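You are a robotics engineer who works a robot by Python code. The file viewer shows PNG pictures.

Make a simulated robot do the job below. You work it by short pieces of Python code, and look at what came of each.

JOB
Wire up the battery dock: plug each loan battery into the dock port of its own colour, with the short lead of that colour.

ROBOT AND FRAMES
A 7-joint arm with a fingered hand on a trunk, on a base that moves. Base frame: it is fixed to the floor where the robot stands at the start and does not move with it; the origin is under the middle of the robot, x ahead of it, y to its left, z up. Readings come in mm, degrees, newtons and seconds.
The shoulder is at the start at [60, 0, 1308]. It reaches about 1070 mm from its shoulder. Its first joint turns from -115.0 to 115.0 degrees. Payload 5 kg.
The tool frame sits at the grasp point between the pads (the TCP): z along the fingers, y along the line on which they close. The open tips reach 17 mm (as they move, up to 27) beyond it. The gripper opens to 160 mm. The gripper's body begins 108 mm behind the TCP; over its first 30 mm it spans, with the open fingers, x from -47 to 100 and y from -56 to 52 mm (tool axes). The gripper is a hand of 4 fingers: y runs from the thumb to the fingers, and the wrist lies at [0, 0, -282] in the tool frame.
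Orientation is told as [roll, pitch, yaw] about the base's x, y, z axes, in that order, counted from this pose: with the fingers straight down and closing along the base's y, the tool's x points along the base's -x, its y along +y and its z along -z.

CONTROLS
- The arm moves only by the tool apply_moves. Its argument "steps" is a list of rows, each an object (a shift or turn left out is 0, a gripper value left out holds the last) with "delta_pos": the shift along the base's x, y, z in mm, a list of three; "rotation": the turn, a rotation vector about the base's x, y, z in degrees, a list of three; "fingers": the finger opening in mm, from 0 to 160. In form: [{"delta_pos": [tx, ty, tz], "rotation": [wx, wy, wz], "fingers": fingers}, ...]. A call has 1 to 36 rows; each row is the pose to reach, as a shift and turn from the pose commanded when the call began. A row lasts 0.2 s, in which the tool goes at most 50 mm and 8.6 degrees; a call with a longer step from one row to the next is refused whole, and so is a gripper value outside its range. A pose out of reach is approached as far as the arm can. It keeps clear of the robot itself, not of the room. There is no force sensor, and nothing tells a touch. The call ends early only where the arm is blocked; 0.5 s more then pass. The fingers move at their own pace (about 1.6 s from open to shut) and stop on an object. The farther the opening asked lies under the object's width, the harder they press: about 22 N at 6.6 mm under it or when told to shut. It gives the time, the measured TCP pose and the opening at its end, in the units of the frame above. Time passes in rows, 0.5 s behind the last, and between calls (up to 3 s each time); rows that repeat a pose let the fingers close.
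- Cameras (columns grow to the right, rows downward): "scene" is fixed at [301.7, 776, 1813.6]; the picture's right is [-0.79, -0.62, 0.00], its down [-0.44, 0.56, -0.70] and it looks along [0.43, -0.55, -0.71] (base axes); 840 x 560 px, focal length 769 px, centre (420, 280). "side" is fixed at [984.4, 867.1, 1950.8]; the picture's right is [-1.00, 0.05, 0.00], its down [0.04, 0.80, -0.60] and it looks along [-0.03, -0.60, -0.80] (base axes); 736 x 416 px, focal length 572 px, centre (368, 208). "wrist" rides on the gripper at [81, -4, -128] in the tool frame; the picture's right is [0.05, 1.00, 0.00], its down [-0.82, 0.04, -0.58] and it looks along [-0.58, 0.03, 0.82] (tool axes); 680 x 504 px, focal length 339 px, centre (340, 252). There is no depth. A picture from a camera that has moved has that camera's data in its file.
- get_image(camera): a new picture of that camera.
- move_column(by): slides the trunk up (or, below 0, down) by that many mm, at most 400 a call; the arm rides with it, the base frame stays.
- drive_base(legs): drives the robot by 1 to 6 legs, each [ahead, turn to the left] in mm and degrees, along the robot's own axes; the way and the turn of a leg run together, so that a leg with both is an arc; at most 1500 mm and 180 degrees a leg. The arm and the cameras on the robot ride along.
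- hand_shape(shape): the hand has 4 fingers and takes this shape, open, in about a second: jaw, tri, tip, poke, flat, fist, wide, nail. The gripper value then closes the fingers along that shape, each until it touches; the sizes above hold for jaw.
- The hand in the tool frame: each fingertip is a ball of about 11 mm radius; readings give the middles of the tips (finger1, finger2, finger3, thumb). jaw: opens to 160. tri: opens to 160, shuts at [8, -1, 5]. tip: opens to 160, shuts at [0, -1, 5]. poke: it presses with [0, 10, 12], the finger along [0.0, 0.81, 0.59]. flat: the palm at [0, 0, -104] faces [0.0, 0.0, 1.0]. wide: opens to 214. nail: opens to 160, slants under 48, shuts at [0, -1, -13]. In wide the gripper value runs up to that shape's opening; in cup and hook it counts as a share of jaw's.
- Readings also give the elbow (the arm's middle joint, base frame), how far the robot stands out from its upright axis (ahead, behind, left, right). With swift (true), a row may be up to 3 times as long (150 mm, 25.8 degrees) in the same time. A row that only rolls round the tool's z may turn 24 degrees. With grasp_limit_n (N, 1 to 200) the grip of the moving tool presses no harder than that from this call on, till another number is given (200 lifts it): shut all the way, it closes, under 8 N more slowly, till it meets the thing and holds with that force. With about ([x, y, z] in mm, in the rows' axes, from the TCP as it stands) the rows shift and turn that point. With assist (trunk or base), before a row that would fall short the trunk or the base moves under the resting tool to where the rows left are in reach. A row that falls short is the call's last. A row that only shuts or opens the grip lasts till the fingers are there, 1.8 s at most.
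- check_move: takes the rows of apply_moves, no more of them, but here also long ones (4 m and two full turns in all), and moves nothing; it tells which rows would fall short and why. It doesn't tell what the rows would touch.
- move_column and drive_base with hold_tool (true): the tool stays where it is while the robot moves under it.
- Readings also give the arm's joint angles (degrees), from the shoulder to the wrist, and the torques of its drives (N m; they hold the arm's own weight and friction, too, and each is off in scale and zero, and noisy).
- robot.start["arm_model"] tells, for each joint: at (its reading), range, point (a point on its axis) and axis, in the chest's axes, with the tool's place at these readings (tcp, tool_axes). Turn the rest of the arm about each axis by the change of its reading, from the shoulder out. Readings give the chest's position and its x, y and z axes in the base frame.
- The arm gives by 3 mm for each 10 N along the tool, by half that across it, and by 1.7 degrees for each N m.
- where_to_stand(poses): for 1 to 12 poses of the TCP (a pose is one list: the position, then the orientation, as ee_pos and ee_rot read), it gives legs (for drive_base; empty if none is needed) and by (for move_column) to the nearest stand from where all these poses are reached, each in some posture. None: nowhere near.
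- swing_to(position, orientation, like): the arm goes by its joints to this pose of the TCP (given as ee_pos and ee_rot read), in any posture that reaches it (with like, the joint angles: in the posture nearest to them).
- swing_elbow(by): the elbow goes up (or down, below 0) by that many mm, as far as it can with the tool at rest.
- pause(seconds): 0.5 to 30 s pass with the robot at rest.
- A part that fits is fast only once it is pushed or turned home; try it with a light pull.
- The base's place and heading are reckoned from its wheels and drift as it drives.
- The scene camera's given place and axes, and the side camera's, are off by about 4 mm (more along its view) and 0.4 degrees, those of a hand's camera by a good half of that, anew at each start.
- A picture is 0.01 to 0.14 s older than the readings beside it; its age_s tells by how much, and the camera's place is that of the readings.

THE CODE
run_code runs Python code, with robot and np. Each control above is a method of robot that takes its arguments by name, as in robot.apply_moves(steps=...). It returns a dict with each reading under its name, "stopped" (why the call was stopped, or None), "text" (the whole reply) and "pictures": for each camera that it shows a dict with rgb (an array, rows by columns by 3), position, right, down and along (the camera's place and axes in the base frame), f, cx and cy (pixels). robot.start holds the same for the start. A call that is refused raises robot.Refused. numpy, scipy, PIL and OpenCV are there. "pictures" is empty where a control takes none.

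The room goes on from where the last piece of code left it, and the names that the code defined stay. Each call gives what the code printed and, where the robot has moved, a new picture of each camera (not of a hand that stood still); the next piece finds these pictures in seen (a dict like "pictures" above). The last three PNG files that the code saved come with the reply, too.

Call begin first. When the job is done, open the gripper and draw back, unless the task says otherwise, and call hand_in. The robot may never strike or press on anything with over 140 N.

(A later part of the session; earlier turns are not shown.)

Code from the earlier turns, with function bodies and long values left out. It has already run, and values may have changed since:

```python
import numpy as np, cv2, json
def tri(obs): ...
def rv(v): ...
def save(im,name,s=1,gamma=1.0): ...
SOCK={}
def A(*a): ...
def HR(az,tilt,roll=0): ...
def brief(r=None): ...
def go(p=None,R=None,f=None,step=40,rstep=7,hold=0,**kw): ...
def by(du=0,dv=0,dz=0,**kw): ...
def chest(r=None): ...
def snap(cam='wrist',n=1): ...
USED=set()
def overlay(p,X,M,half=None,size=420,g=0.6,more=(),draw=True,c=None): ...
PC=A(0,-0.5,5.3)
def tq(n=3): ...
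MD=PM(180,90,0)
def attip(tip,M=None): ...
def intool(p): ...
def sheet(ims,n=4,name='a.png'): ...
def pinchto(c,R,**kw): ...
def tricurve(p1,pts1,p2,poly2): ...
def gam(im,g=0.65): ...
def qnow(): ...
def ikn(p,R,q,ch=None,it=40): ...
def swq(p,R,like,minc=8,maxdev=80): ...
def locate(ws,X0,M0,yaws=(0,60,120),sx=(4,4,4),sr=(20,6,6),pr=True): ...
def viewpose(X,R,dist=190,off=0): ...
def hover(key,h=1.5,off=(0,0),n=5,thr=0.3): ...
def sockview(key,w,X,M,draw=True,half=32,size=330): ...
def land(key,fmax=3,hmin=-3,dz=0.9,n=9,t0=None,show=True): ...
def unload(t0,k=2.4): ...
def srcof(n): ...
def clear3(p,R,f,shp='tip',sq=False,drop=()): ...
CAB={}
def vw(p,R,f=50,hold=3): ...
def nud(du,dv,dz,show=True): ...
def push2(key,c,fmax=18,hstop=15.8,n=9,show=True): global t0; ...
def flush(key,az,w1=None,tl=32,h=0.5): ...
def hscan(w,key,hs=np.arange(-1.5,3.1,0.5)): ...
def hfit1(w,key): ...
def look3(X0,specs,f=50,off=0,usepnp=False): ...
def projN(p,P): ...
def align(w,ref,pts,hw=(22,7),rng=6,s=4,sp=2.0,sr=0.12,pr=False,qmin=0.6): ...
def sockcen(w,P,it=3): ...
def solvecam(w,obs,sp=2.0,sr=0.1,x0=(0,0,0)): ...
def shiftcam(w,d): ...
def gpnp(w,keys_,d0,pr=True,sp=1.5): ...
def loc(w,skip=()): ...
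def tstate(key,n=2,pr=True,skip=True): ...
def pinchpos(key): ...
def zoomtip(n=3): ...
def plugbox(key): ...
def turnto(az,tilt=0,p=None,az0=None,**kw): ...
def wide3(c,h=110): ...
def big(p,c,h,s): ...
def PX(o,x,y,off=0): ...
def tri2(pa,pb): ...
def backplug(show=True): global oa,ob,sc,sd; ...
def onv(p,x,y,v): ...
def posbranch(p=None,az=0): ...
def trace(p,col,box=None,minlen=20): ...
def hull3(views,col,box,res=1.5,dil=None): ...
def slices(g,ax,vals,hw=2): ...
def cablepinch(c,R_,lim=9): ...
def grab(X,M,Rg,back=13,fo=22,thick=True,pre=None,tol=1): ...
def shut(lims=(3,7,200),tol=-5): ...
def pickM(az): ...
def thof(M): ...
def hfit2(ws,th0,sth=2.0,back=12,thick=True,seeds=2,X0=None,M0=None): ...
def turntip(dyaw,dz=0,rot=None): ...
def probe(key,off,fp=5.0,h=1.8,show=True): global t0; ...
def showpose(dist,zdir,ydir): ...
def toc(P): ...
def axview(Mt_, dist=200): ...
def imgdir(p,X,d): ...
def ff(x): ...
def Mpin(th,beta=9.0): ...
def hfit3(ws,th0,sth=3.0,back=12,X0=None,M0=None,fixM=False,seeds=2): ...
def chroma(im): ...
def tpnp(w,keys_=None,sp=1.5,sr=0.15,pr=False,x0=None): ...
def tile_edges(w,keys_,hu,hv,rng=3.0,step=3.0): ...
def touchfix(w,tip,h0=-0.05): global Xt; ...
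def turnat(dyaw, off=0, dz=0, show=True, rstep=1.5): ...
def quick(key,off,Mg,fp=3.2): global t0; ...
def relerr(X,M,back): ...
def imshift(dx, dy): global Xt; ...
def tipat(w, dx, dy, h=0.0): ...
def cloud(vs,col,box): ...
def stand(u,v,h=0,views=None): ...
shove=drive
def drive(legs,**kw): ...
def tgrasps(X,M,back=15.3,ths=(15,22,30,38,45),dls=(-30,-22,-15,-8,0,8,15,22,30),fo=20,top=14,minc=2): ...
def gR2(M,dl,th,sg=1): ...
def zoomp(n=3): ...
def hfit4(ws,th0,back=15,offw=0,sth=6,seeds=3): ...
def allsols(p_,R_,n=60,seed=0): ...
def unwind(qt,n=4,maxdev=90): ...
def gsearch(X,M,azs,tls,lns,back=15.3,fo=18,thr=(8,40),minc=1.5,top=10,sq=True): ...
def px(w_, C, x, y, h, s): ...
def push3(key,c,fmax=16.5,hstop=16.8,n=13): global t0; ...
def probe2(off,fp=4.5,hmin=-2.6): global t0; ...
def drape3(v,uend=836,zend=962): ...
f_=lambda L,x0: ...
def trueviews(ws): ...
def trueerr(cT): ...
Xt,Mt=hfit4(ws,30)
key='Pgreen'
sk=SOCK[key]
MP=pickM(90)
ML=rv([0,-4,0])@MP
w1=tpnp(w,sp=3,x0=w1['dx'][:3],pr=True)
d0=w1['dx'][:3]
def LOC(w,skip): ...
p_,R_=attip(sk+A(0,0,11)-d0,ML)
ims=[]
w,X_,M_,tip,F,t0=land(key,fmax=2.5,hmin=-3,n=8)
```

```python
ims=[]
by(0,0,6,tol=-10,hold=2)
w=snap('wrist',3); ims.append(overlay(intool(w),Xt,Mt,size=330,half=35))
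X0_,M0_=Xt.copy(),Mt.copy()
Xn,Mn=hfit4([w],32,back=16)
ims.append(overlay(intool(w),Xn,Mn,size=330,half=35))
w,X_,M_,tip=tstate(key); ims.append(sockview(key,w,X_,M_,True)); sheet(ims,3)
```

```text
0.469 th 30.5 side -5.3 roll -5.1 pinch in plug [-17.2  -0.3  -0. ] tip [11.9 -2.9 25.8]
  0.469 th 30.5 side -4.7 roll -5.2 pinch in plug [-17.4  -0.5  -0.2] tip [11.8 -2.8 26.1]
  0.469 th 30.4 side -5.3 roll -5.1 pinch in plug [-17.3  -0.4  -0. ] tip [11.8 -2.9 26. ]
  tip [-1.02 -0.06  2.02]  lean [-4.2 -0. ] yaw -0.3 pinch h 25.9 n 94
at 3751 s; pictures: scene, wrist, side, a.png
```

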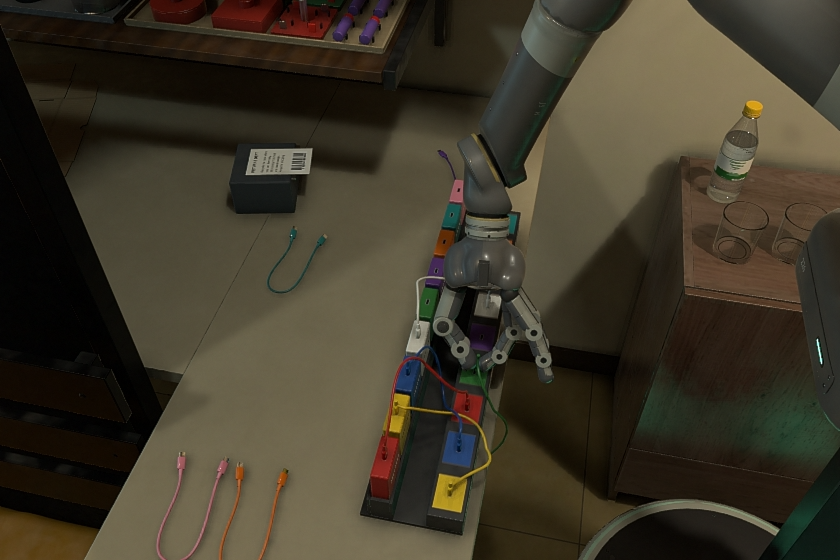

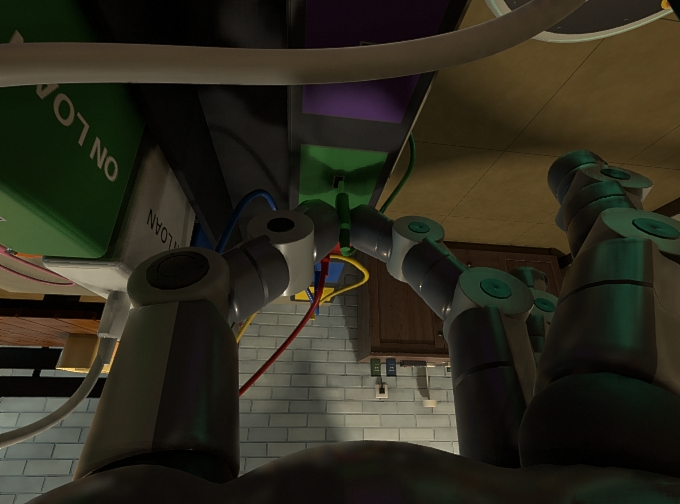

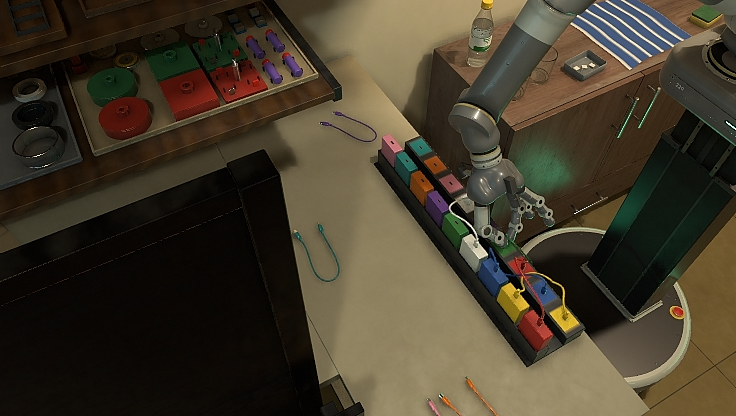

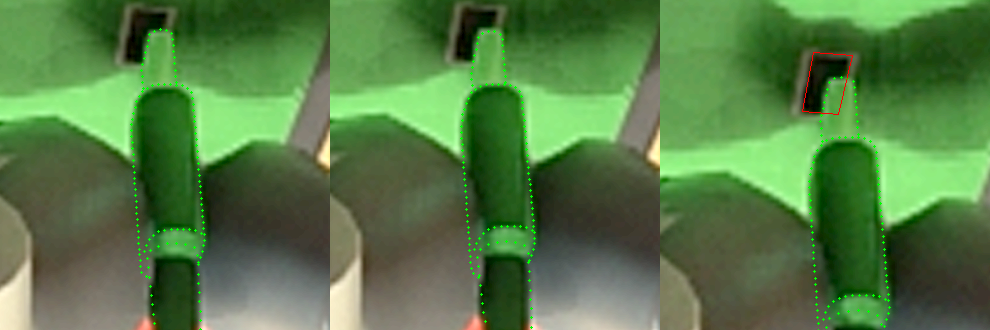

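```python
ims=[]
touchfix(w,A(0,0,-1.2))
w,X_,M_,tip=hover(key,h=1.6,n=5); ims.append(sockview(key,w,X_,M_,True))
t0=tq(3)
for i in range(6):
    lat=np.clip(-tip[:2]*0.4,-0.3,0.3)
    F,tip=nud(round(lat[0],2),round(lat[1],2),-0.9)
    if F[2]>4.5 or tip[2]<-2.5: break
sheet(ims,4)
```

```text
rayshift -2.05 pinch in plug [-16.1   1.3  -0.4]
  tip [-0.81 -1.71  3.12]  lean [-4.2 -0.1] yaw -0.3 pinch h 25.8 n 96
  tip [ 0.74 -0.24  1.01]  lean [-4.2  0. ] yaw -0.2 pinch h 23.7 n 96
  tip [-0.02 -0.26  1.32]  lean [-4.2  0. ] yaw -0.2 pinch h 24.0 n 96
cmd 0.01 0.11 -0.9 F [ 0.2  0.1 -0.3]  tip [-0.04 -0.31  1.37]  lean [-4.2  0. ] yaw -0.2 pinch h 24.1 n 94
cmd 0.01 0.12 -0.9 F [ 0.1  0.1 -0.3]  tip [-0.06 -0.28  1.34]  lean [-4.2  0. ] yaw -0.2 pinch h 24.0 n 92
cmd 0.02 0.11 -0.9 F [0.4 0.5 1.1]  tip [ 0.15 -0.53  0.03]  lean [-4.3  0.1] yaw -0.2 pinch h 22.7 n 91
cmd -0.06 0.21 -0.9 F [0.6 0.1 1.5]  tip [ 0.09  0.23 -0.63]  lean [-4.3  0.1] yaw -0.2 pinch h 22.1 n 92
cmd -0.04 -0.09 -0.9 F [0.3 0.3 2.2]  tip [ 0.17  0.09 -1.04]  lean [-4.2  0.1] yaw -0.2 pinch h 21.7 n 91
cmd -0.07 -0.04 -0.9 F [0.4 1.2 4.5]  tip [ 0.27  0.21 -1.52]  lean [-4.3  0. ] yaw -0.2 pinch h 21.2 n 93
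at 3771 s; pictures: scene, wrist, side, a.png
```

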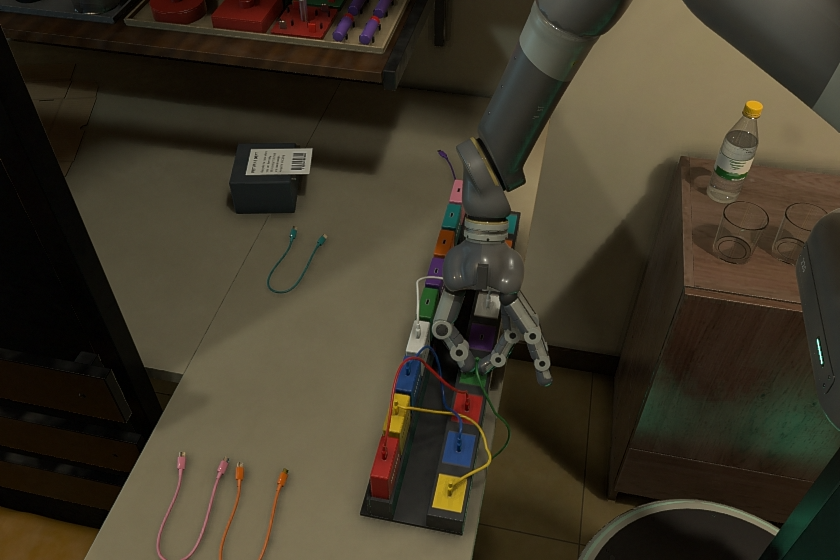

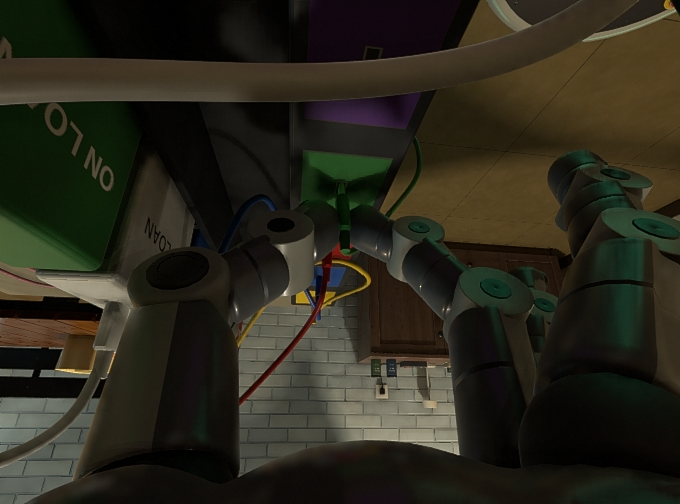

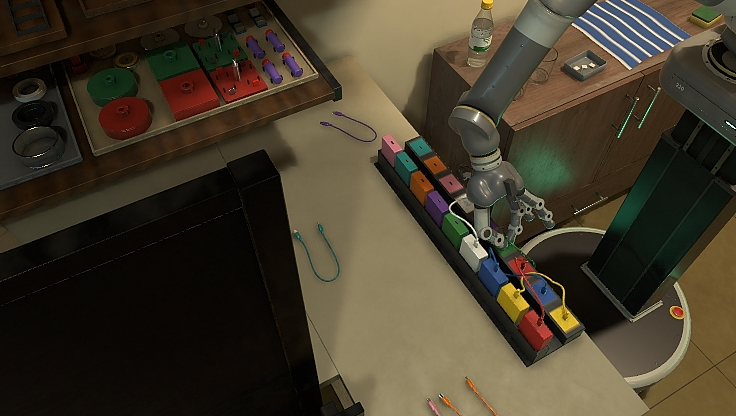

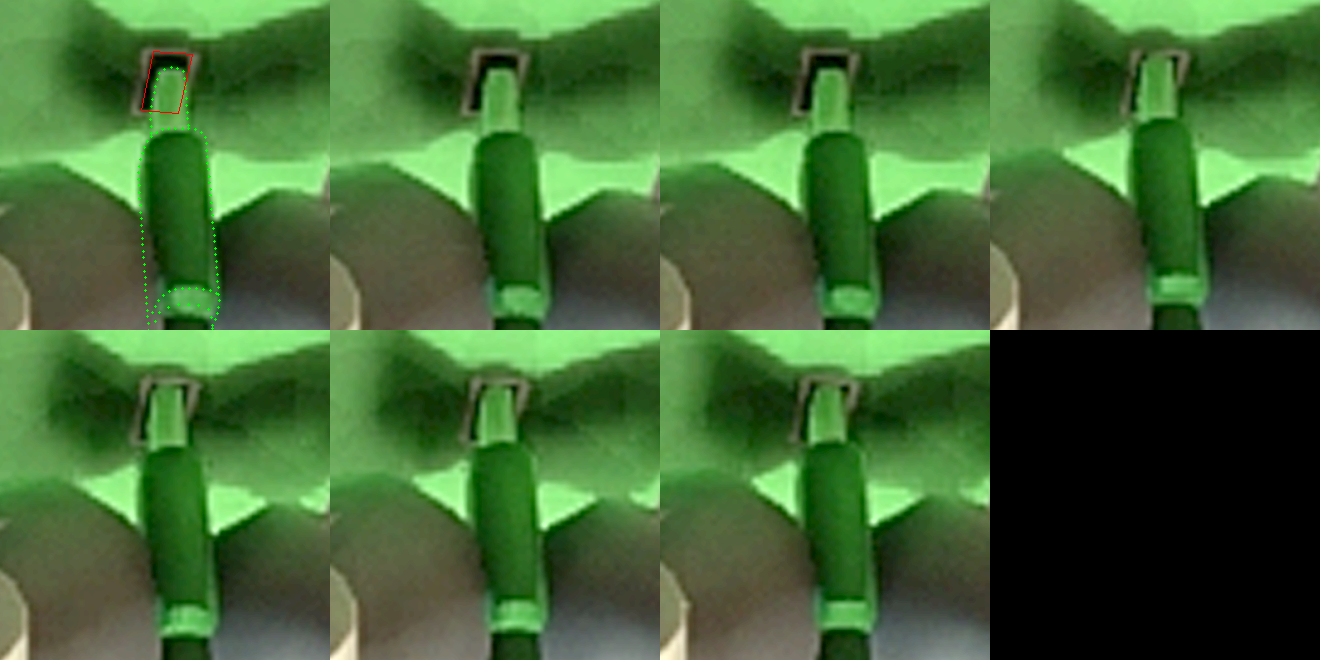

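```python
ims=[]
tip=shove(tip,n=9,fmax=14,hmin=-5.6); sheet(ims,4)
```

```text
cmd -0.11 -0.09 -1.0 F [-0.2  0.9  6.2]  tip [ 0.33  0.12 -2.44]  lean [-4.3  0. ] yaw -0.2 pinch h 20.3 n 90
cmd -0.13 -0.05 -1.0 F [0.9 1.3 7.1]  tip [ 0.13  0.32 -2.89]  lean [-4.3  0. ] yaw -0.2 pinch h 19.8 n 89
cmd -0.05 -0.13 -1.0 F [1.3 1.4 7.4]  tip [-0.15  0.34 -3.21]  lean [-4.4 -0. ] yaw -0.2 pinch h 19.5 n 91
cmd 0.06 -0.13 -1.0 F [0.7 1.3 9.1]  tip [ 0.15  0.73 -4.09]  lean [-4.4 -0.1] yaw -0.2 pinch h 18.6 n 88
cmd -0.06 -0.29 -1.0 F [ 1.   1.9 10.8]  tip [ 0.02  0.19 -4.39]  lean [-4.3 -0.1] yaw -0.2 pinch h 18.3 n 84
cmd -0.01 -0.08 -1.0 F [ 1.3  2.1 11.6]  tip [ 0.17  0.22 -4.96]  lean [-4.4 -0.1] yaw -0.2 pinch h 17.7 n 83
cmd -0.07 -0.09 -1.0 F [ 1.7  1.6 13.5]  tip [ 0.13  0.46 -5.21]  lean [-4.5 -0.1] yaw -0.2 pinch h 17.5 n 86
cmd -0.05 -0.18 -1.0 F [ 1.5  2.9 16.1]  tip [ 0.3   0.26 -5.27]  lean [-4.5 -0.2] yaw -0.2 pinch h 17.4 n 82
at 3787 s; pictures: scene, wrist, side, a.png
```

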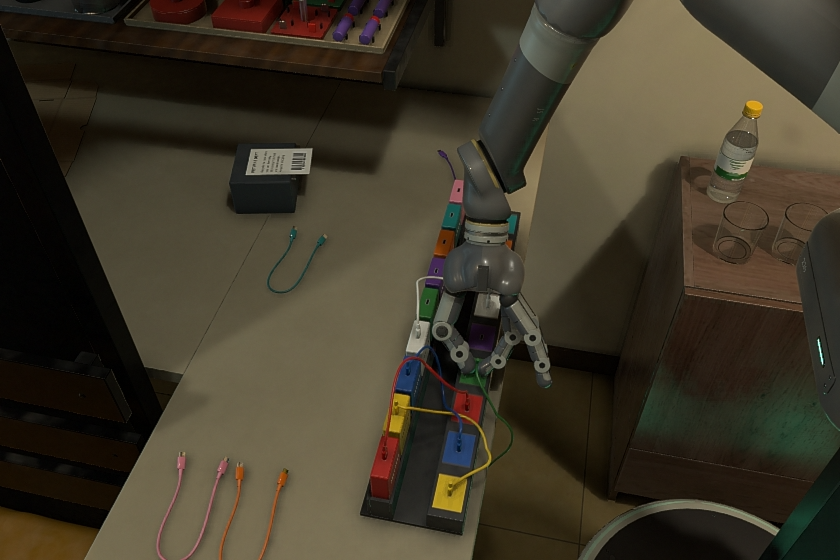

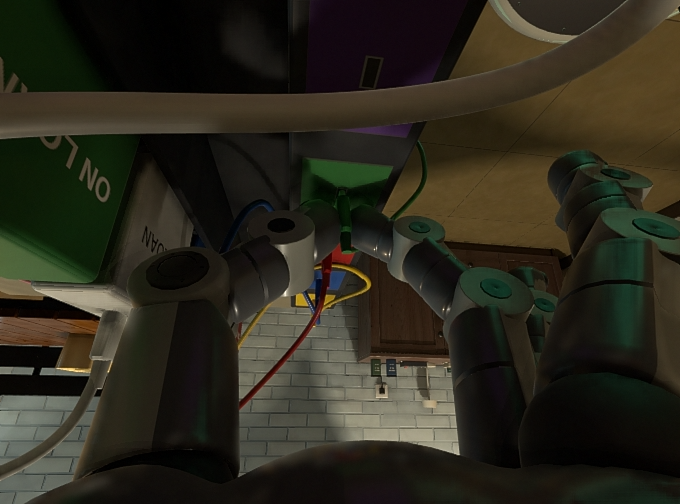

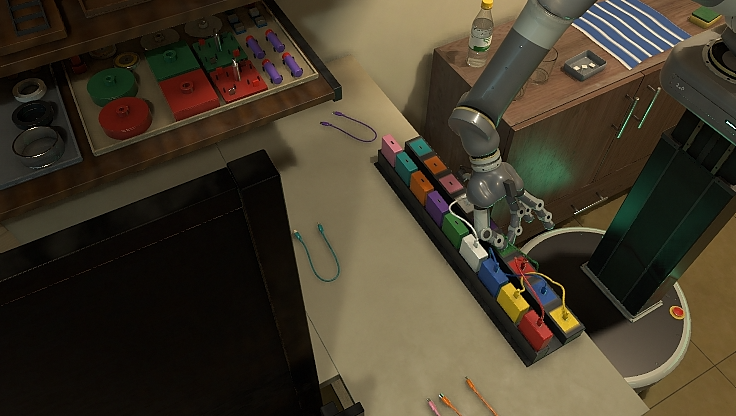

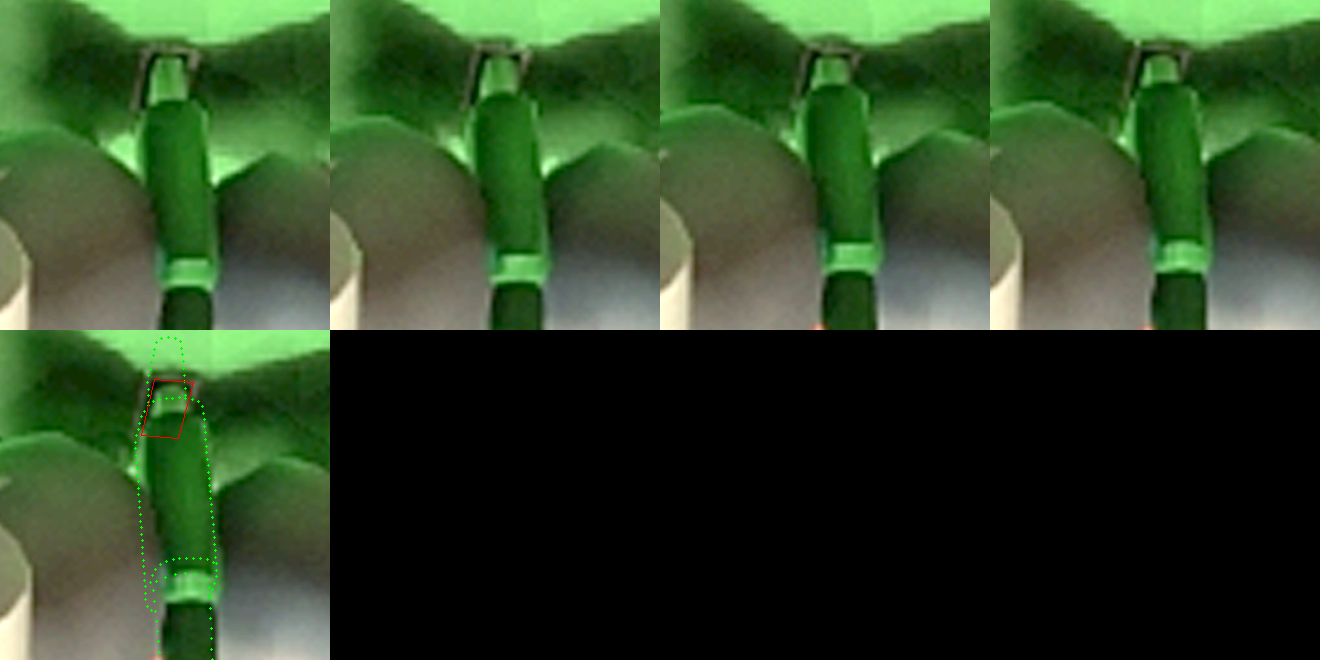

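```python
ims=[]
unload(t0); go(f=14,hold=3,tol=-15); by(0,0,5,tol=-15,hold=1)
pinchto(sk+A(0,0,25)-d0, rv([0,-2,0])@HR(88,16),hold=2,tol=-5)
w=push3(key,A(0,0,23.8)); sheet(ims,4)
```

```text
unloaded F [3.  0.9 0.1]
pinch [-0.03  0.22 23.72]
shut [-0.1  0.1 23.4] 0.2
 F [-0.9  0.4  2.7] pinch [-0.1  0.2 23. ] 0.2
 F [-1.3  0.5  7.1] pinch [-0.2  0.3 22.6] 0.2
 F [-1.5  1.1  9.1] pinch [-0.3 -0.1 22.3] 0.3
 F [-1.8  1.7 12.4] pinch [-0.3 -0.4 21.7] 0.4
 F [-1.1  1.   8.9] pinch [-0.5  0.  18.9] 0.4
 F [-1.9  0.7  9.9] pinch [ 0.   0.4 18.5] 0.4
 F [-1.4  1.4 12.8] pinch [-0.2 -0.1 18.1] 0.4
 F [-2.2  0.6 15.6] pinch [ 0.2  0.2 17.7] 0.8
 F [-2.3  0.8 15.2] pinch [ 0.2  0.2 17.7] 0.8
 F [-1.5  2.2 19.1] pinch [ 0.1  0.1 17.4] 1.1
unloaded F [0.3 0.2 0.7]
stand 0.61 X [-0.1 -0.1  0.5] lean [-0.4 -1.8] yaw -4.3
at 3830 s; pictures: scene, wrist, side, a.png
```

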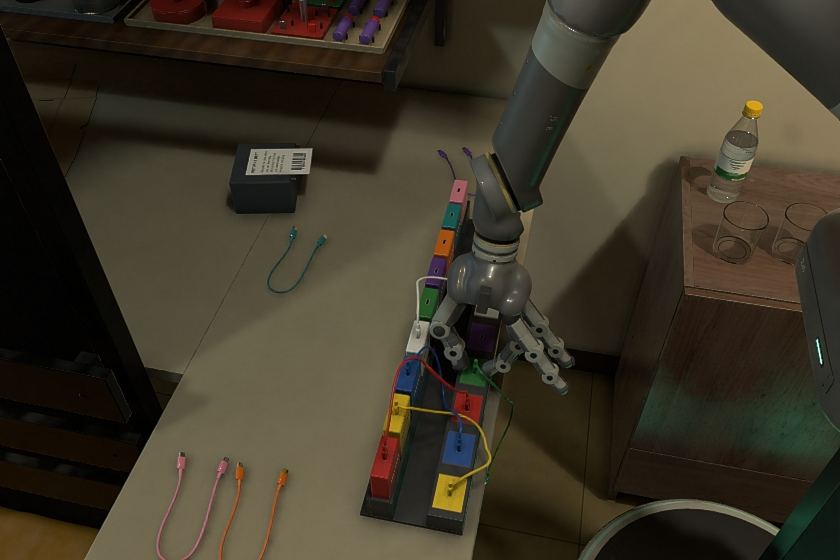

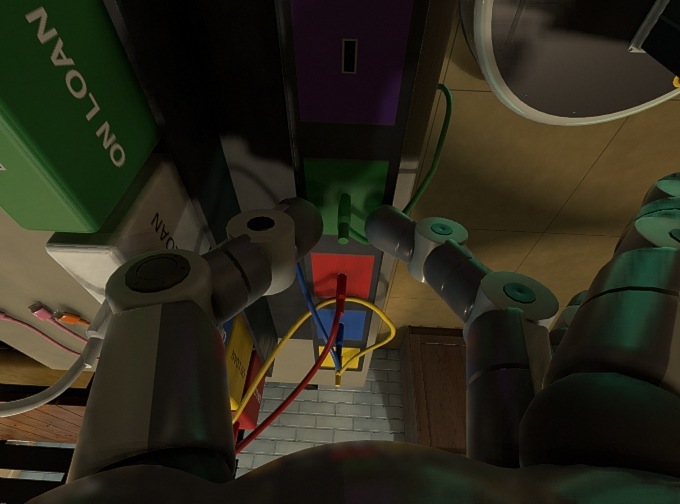

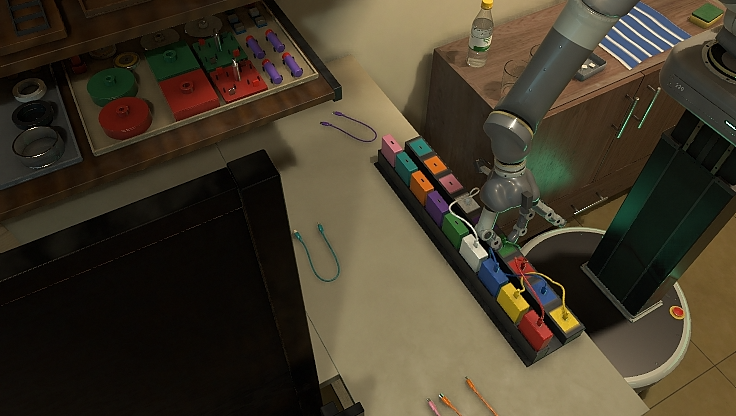

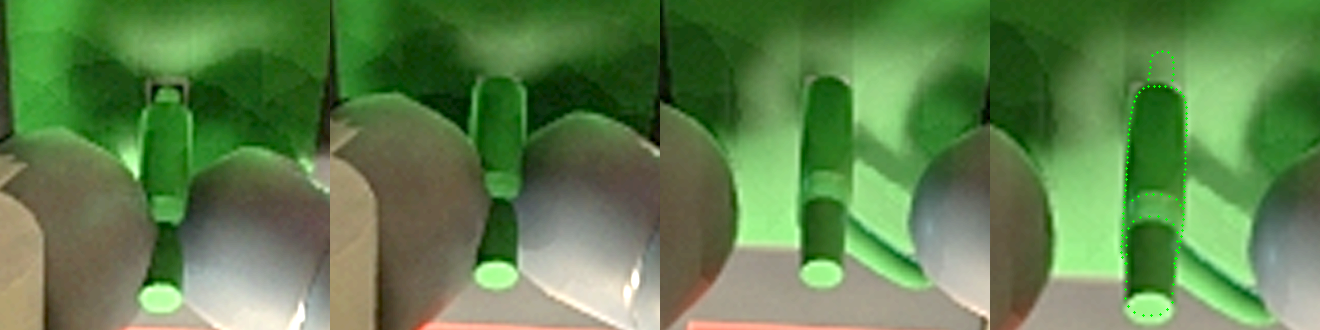

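```python
USED.add(key); plugbox(key); LOC=None
by(0,0,45,step=12,tol=-5); go(A(640,-118,1040),f=30,step=20); go(A(590,-120,1080),step=25)
turnto(0,5,p=A(575,-100,1060)); brief()
go(A(570,-90,950),HR(0,12),f=50,hold=3); brief()
w=snap('wrist',2); wA=w; save(gam(w['rgb']),'w.png')
```

```text
every row is in reach
every row is in reach
every row is in reach
t 3843.3 at [ 576.5 -101.1 1060.6] err [ 1.5 -1.1  0.6] rerr [-0.2 -0.2  0.2] gap 29.9 q [ 31  24  29 142 -49  19 -57] elb [ 392. -163. 1699.] 
t 3845.8 at [571.8 -92.6 949.4] err [ 1.8 -2.6 -0.6] rerr [ 0.2  0.1 -0.1] gap 49.2 q [-23  46 -24 144 -33 -28 -36] elb [ 508.   20. 1603.]
at 3846 s; pictures: scene, wrist, side, w.png
```

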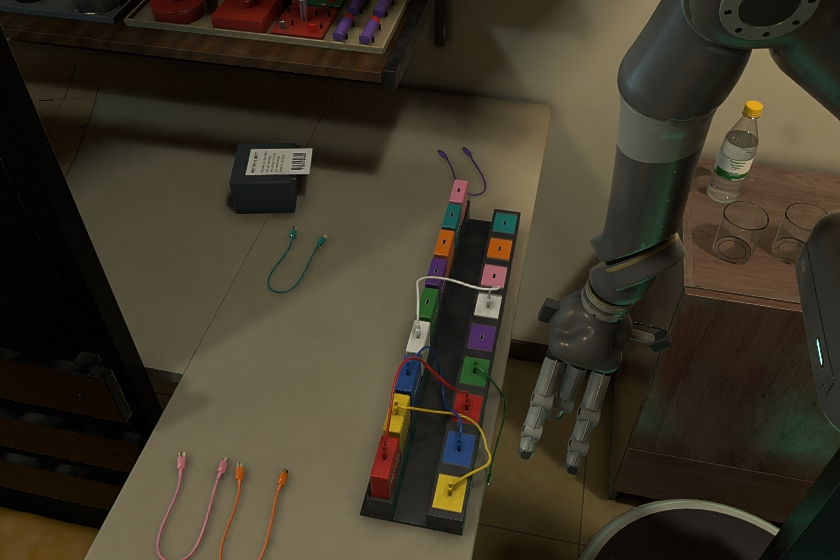

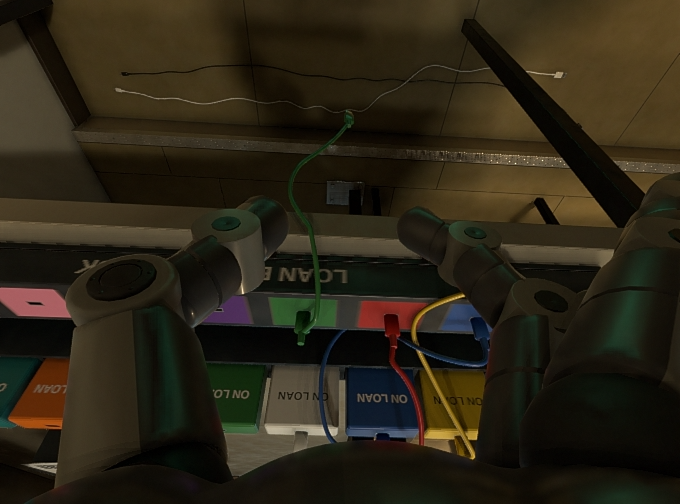

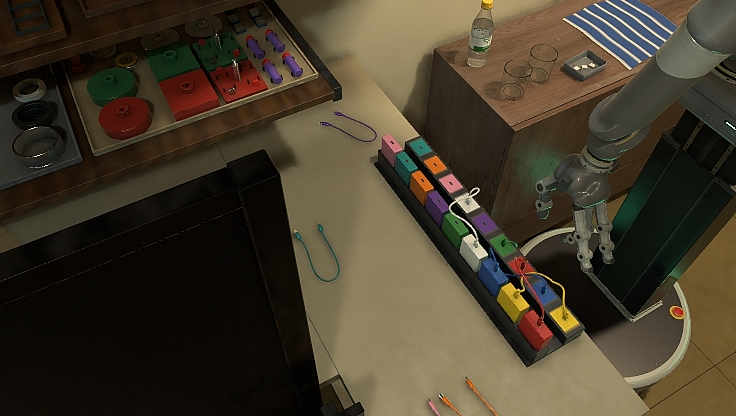

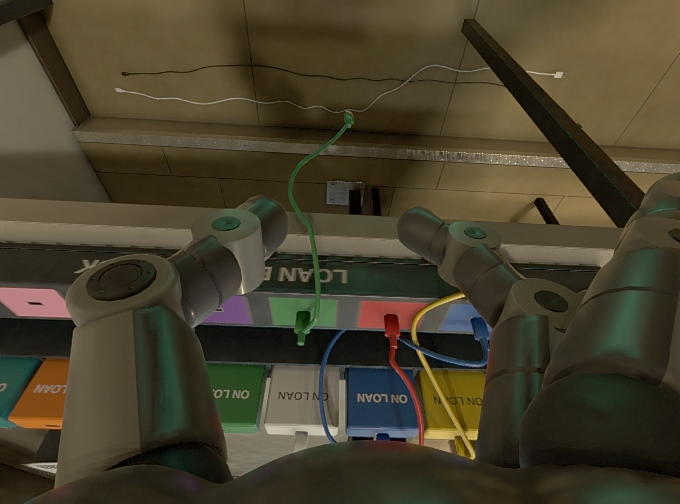

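```python
s=snap('scene',2)
C,rs=tri([(wA,349,119),(s,489,479)]); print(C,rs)
print(srcof('swq')); print(srcof('hangfit')); print(srcof('viewpose')); print(srcof('setcable')); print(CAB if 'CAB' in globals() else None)
```

```text
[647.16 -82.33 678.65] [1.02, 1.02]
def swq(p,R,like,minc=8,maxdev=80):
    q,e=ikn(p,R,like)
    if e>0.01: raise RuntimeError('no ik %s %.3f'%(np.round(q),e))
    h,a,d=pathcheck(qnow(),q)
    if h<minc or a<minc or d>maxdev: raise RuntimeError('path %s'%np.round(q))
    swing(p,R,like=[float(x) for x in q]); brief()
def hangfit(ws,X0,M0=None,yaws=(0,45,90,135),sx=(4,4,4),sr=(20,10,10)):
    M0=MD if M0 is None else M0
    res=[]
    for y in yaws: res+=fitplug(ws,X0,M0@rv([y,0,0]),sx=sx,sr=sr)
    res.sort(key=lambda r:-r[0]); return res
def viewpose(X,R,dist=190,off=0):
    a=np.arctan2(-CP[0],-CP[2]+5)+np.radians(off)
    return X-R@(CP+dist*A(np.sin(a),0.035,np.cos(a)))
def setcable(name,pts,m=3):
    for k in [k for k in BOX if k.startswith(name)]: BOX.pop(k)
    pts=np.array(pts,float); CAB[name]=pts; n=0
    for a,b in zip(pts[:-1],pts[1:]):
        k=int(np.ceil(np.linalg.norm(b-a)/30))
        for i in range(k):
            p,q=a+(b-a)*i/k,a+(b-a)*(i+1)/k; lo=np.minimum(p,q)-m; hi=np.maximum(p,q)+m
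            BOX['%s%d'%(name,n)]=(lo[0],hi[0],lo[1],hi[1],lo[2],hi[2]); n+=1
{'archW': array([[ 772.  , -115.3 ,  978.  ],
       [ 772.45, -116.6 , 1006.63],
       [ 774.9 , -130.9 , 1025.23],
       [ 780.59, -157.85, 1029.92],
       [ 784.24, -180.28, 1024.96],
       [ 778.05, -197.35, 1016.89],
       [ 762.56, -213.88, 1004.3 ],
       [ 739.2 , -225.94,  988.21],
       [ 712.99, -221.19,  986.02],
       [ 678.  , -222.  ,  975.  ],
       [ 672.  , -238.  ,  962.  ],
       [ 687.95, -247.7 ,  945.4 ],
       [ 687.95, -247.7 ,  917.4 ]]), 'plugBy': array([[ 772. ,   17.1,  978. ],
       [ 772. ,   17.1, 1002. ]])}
at 3846 s; pictures: none, as the robot has not moved
```

```python
print(chest())
swq(A(565,-82,850),HR(0,33),[-3,65,0,132,0,-55,-70],maxdev=120)
for az,tl,d in [(0,42,215),(25,42,215),(-25,42,215),(0,50,200),(0,35,230)]:
    R_=HR(az,tl); p_=viewpose(C,R_,d); q,e=ikn(p_,R_,qnow()); print(az,tl,np.round(p_),clear3(p_,R_,50),np.round(q),round(e,3))
```

```text
(array([ 163.29,  -79.78, 1356.88]), array([[ 1.,  0., -0.],
       [-0.,  1., -0.],
       [ 0.,  0.,  1.]]))
path: hand (48.7, 'f3', 'table', np.float64(0.85)) arm (240.2, 18, 'archW11') dev 23
t 3848.3 at [565.6 -82.8 850.1] err [ 0.6 -0.8  0.1] rerr [-0.3  0.1  0.1] gap 49.2 q [ -2  74  -1 141  23 -80 -66] elb [ 605.  -68. 1431.] 
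0 42 [587. -83. 699.] (99.2, 'f3', 'table') [  1. 101.  -0. 115.  27. -93. -63.] 0.0
25 42 [ 593. -109.  699.] (85.4, 'body', 'table') [  3. 100. -14. 111.  -1. -91. -66.] 0.0
-25 42 [592. -58. 699.] (67.2, 'f3', 'apron') [ -4. 100.  12. 111.  54. -90. -59.] 0.0
0 50 [600. -83. 689.] (106.2, 'f3', 'apron') [   3.  107.    1.  109.   30. -104.  -60.] 0.0
0 35 [576. -84. 713.] (90.9, 'f3', 'table') [ -1.  95.  -1. 120.  23. -82. -65.] 0.0
at 3848 s; pictures: scene, wrist, side
```

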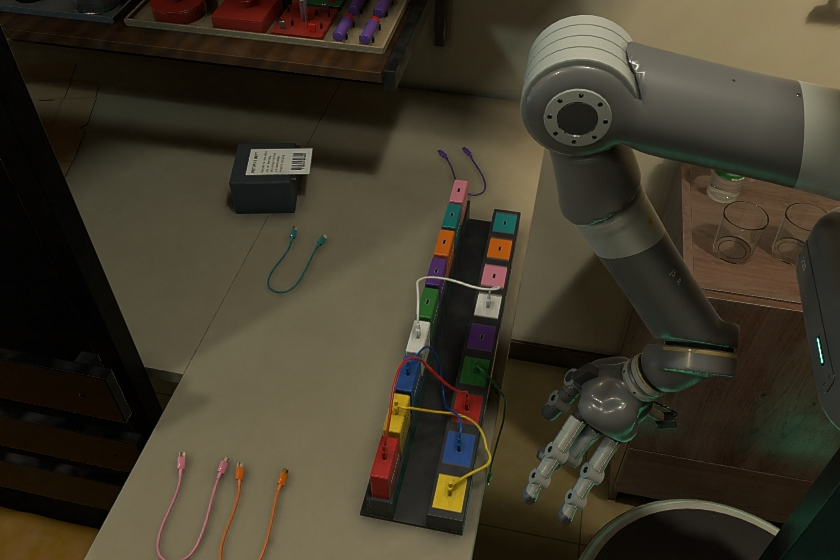

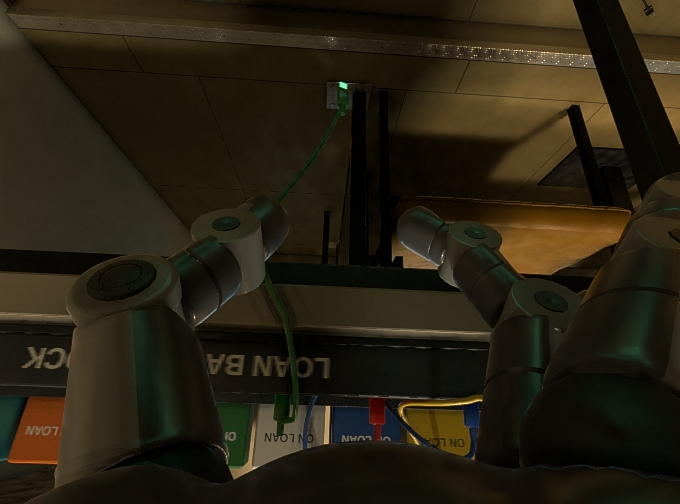

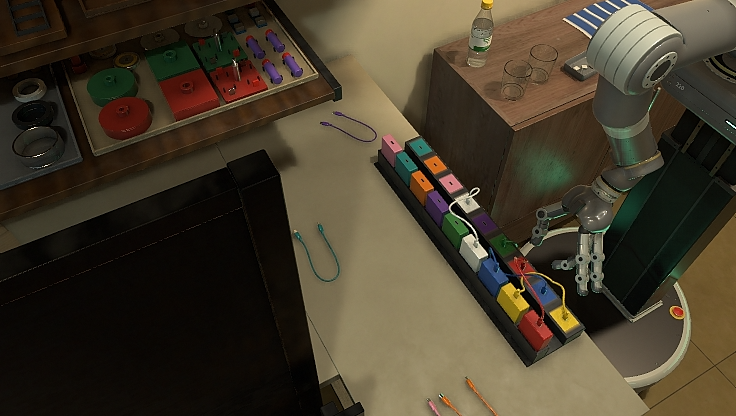

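```python
go(A(570,-82,760),HR(0,36),step=25)
ws=look3(C,[(0,38,215),(25,38,215),(-25,38,215)]); brief()
X,M,w2=locate(ws,C+A(0,0,-8),MD,sx=(6,6,6),sr=(20,12,12))
ims=[overlay(w,X,M,size=400,half=45) for w in w2]; sheet(ims,3)
```

```text
t 3854.3 at [593.5 -58.3 703.7] err [-0.1  0.3  0.2] rerr [-0.   0.   0.1] gap 49.3 q [ -1  98  13 113  50 -84 -64] elb [ 602.  -70. 1277.] 
locate s 0.58 X [644.3 -82.4 677.6] lean [ 0.6 -1. ] yaw -20.1 ray res [0.42, 0.38, 0.67] alt yaw [' -20.1', ' -20.1']
at 3854 s; pictures: scene, wrist, side, a.png
```

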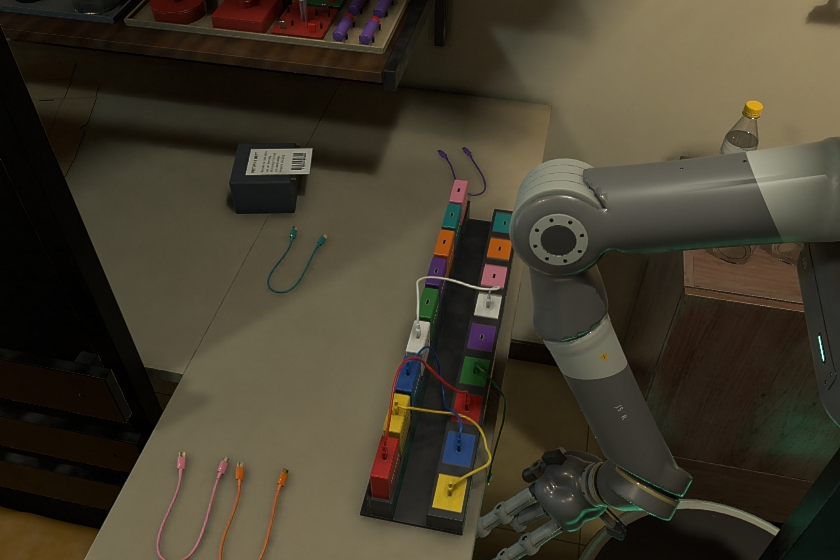

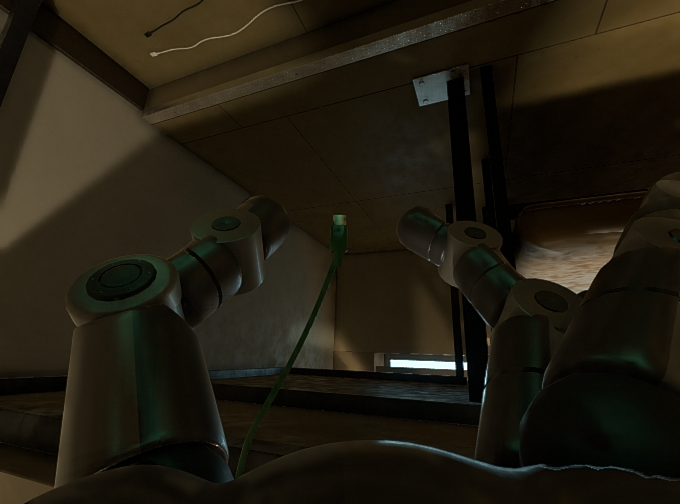

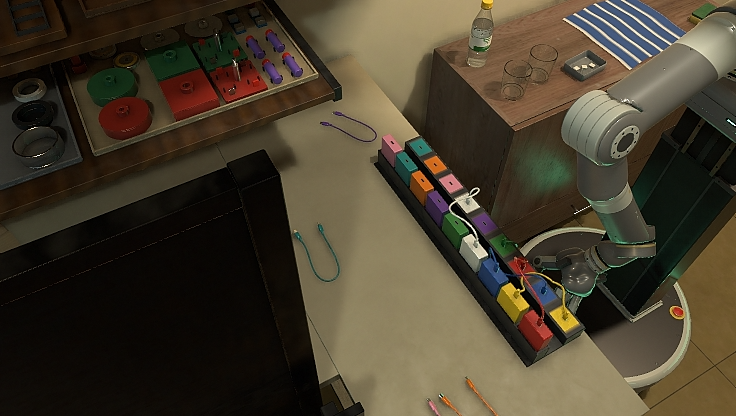

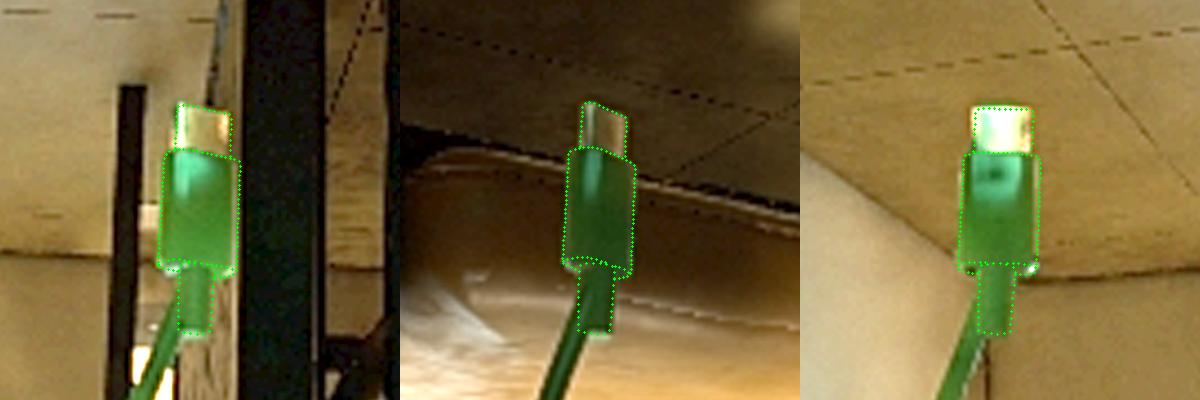

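```python
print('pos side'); Rs=gsearch(X,M,range(40,80,4),range(14,46,4),range(-24,25,4),thr=(12,42),minc=4,top=8)
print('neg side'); Rs2=gsearch(X,M,range(-104,-72,4),range(14,46,4),range(-28,29,4),thr=(12,42),minc=4,top=8)
# cable course
print(srcof('tricurve'))
save(np.hstack([gam(w['rgb']) for w in ws[:2]]),'w.png')
```

```text
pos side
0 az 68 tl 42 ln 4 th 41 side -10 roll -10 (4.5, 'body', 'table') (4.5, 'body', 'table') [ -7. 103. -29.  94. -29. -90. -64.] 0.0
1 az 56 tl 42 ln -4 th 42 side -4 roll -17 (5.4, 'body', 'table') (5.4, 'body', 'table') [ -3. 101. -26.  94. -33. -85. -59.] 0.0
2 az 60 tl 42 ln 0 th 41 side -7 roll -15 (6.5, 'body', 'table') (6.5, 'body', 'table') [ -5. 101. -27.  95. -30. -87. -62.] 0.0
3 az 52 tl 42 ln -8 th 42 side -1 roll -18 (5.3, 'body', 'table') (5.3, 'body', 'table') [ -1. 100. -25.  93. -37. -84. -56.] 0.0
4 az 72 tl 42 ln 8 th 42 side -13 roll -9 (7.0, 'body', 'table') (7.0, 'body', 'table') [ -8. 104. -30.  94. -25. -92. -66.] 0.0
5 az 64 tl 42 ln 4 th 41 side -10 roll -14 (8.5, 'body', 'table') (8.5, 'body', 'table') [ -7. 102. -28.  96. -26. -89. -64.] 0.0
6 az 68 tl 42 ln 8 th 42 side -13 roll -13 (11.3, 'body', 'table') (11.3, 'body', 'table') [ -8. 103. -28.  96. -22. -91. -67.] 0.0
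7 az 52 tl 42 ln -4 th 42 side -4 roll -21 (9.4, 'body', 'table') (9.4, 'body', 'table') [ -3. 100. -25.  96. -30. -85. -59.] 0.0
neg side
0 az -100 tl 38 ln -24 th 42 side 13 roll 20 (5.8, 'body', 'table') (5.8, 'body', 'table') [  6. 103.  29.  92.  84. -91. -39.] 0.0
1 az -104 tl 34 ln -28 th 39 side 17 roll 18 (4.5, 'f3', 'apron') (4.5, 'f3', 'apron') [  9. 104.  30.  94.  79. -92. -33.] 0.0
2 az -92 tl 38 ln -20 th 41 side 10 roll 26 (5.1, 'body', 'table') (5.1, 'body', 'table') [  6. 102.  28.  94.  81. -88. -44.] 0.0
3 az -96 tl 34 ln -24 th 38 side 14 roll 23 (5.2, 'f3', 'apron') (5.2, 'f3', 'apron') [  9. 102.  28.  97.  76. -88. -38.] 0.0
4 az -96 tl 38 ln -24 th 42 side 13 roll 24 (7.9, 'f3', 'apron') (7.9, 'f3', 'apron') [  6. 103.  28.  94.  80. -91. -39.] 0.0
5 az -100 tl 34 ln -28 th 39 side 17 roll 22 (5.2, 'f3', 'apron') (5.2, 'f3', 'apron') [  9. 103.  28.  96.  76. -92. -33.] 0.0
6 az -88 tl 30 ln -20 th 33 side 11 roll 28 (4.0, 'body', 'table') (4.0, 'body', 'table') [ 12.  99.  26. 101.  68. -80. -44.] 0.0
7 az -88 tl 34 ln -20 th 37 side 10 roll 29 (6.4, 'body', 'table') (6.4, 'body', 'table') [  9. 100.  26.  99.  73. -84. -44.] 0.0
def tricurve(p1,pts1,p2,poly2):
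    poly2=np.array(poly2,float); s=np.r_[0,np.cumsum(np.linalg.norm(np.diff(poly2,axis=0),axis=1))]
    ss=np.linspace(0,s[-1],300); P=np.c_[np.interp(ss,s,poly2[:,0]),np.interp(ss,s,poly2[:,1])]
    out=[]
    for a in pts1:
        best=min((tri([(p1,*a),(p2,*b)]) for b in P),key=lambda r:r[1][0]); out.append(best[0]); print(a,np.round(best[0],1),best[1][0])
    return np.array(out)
at 3854 s; pictures: w.png
```

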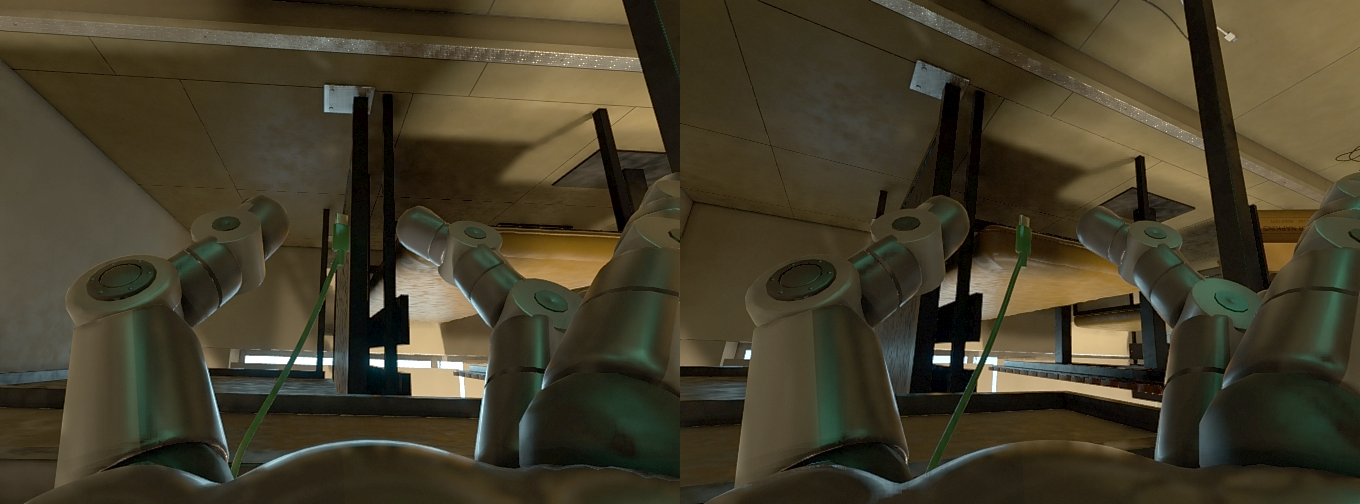

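```python
pts=tricurve(ws[0],[(333,275),(315,318),(290,365),(262,415),(238,465)],ws[1],[(1022-680,260),(1003-680,308),(980-680,360),(955-680,415),(932-680,465)])
cab=np.vstack([X-M[:,0]*30,pts]); 
for i,R_ in enumerate(Rs+Rs2):
    cg=X-M[:,0]*15.3; p_=cg-R_@PC
    print(i,[np.round(R_.T@(c-p_)).astype(int).tolist() for c in cab[1:]])
```

```text
(333, 275) [645.8 -86.8 708.9] 0.1
(315, 318) [646.4 -96.4 734.8] 0.03
(290, 365) [ 643.2 -108.8  761.2] 0.04
(262, 415) [ 639.2 -121.2  785.9] 0.0
(238, 465) [ 634.1 -129.6  804.3] 3.08
0 [[-8, -4, -9], [-19, -10, -33], [-27, -14, -61], [-34, -17, -88], [-39, -16, -108]]
1 [[-9, -3, -9], [-20, -7, -33], [-29, -9, -61], [-36, -11, -88], [-41, -10, -108]]
2 [[-9, -4, -9], [-20, -9, -33], [-28, -13, -61], [-36, -15, -88], [-40, -15, -108]]
3 [[-9, -2, -9], [-21, -5, -33], [-30, -6, -61], [-37, -7, -88], [-42, -5, -108]]
4 [[-8, -5, -8], [-19, -12, -33], [-27, -17, -61], [-34, -20, -88], [-39, -21, -108]]
5 [[-8, -4, -8], [-19, -11, -33], [-28, -15, -61], [-35, -19, -87], [-40, -20, -108]]
6 [[-8, -5, -8], [-19, -13, -33], [-27, -18, -60], [-34, -23, -87], [-39, -24, -107]]
7 [[-9, -3, -8], [-21, -8, -33], [-30, -11, -61], [-37, -14, -87], [-42, -13, -108]]
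8 [[-13, 5, -3], [-36, 14, -16], [-62, 18, -28], [-88, 21, -39], [-106, 21, -49]]
9 [[-12, 7, -4], [-34, 17, -17], [-59, 24, -30], [-84, 29, -42], [-102, 31, -52]]
10 [[-13, 4, -4], [-37, 10, -17], [-63, 12, -30], [-88, 13, -43], [-106, 11, -53]]
11 [[-12, 6, -4], [-35, 14, -18], [-60, 18, -32], [-84, 21, -46], [-102, 21, -57]]
12 [[-13, 5, -3], [-36, 13, -16], [-63, 16, -29], [-88, 18, -40], [-106, 18, -50]]
13 [[-12, 6, -4], [-34, 16, -17], [-60, 22, -30], [-84, 27, -43], [-102, 28, -53]]
14 [[-12, 5, -5], [-33, 11, -22], [-57, 13, -39], [-80, 14, -55], [-96, 13, -68]]
15 [[-12, 4, -5], [-35, 10, -20], [-60, 12, -35], [-84, 12, -49], [-101, 11, -61]]
at 3854 s; pictures: none, as the robot has not moved
```

```python
ims=[]
Rg=HR(62,43)@rv([2,0,0]); cg=X-M[:,0]*15.3
print(clear3(cg-Rg@PC,Rg,20))
d=Rg[:,2]-M[:,0]*(Rg[:,2]@M[:,0]); d/=np.linalg.norm(d); print(d)
go(A(575,-100,700),HR(10,40),step=20)
pinchto(cg-d*70,HR(40,43),f=22,step=20); pinchto(cg-d*45,Rg,step=15,hold=3); brief()
w=snap('wrist',2); ims.append(overlay(w,X,M,size=400,half=45))
pinchto(cg-d*22,Rg,step=10,hold=4); w=snap('wrist',2); ims.append(overlay(w,X,M,size=400,half=45))
pinchto(cg-d*10,Rg,step=6,hold=4,tol=-1); w=snap('wrist',2); ims.append(overlay(w,X,M,size=400,half=45))
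sheet(ims,3); brief()
```

```text
(9.2, 'body', 'table')
[0.53 0.85 0.01]
t 3859.2 at [ 618.6 -125.1  695.5] err [ 0.4 -1.4 -0.9] rerr [ 0.1 -0.   0.1] gap 20.8 q [ -6 107 -33  94 -21 -99 -58] elb [ 579.  -65. 1219.] 
t 3862.0 at [636.8 -94.2 696.6] err [-0.1 -0.2 -0.1] rerr [ 0.1 -0.   0.1] gap 20.8 q [ -9 106 -32  94 -21 -96 -57] elb [ 586.  -44. 1229.]
at 3862 s; pictures: scene, wrist, side, a.png
```

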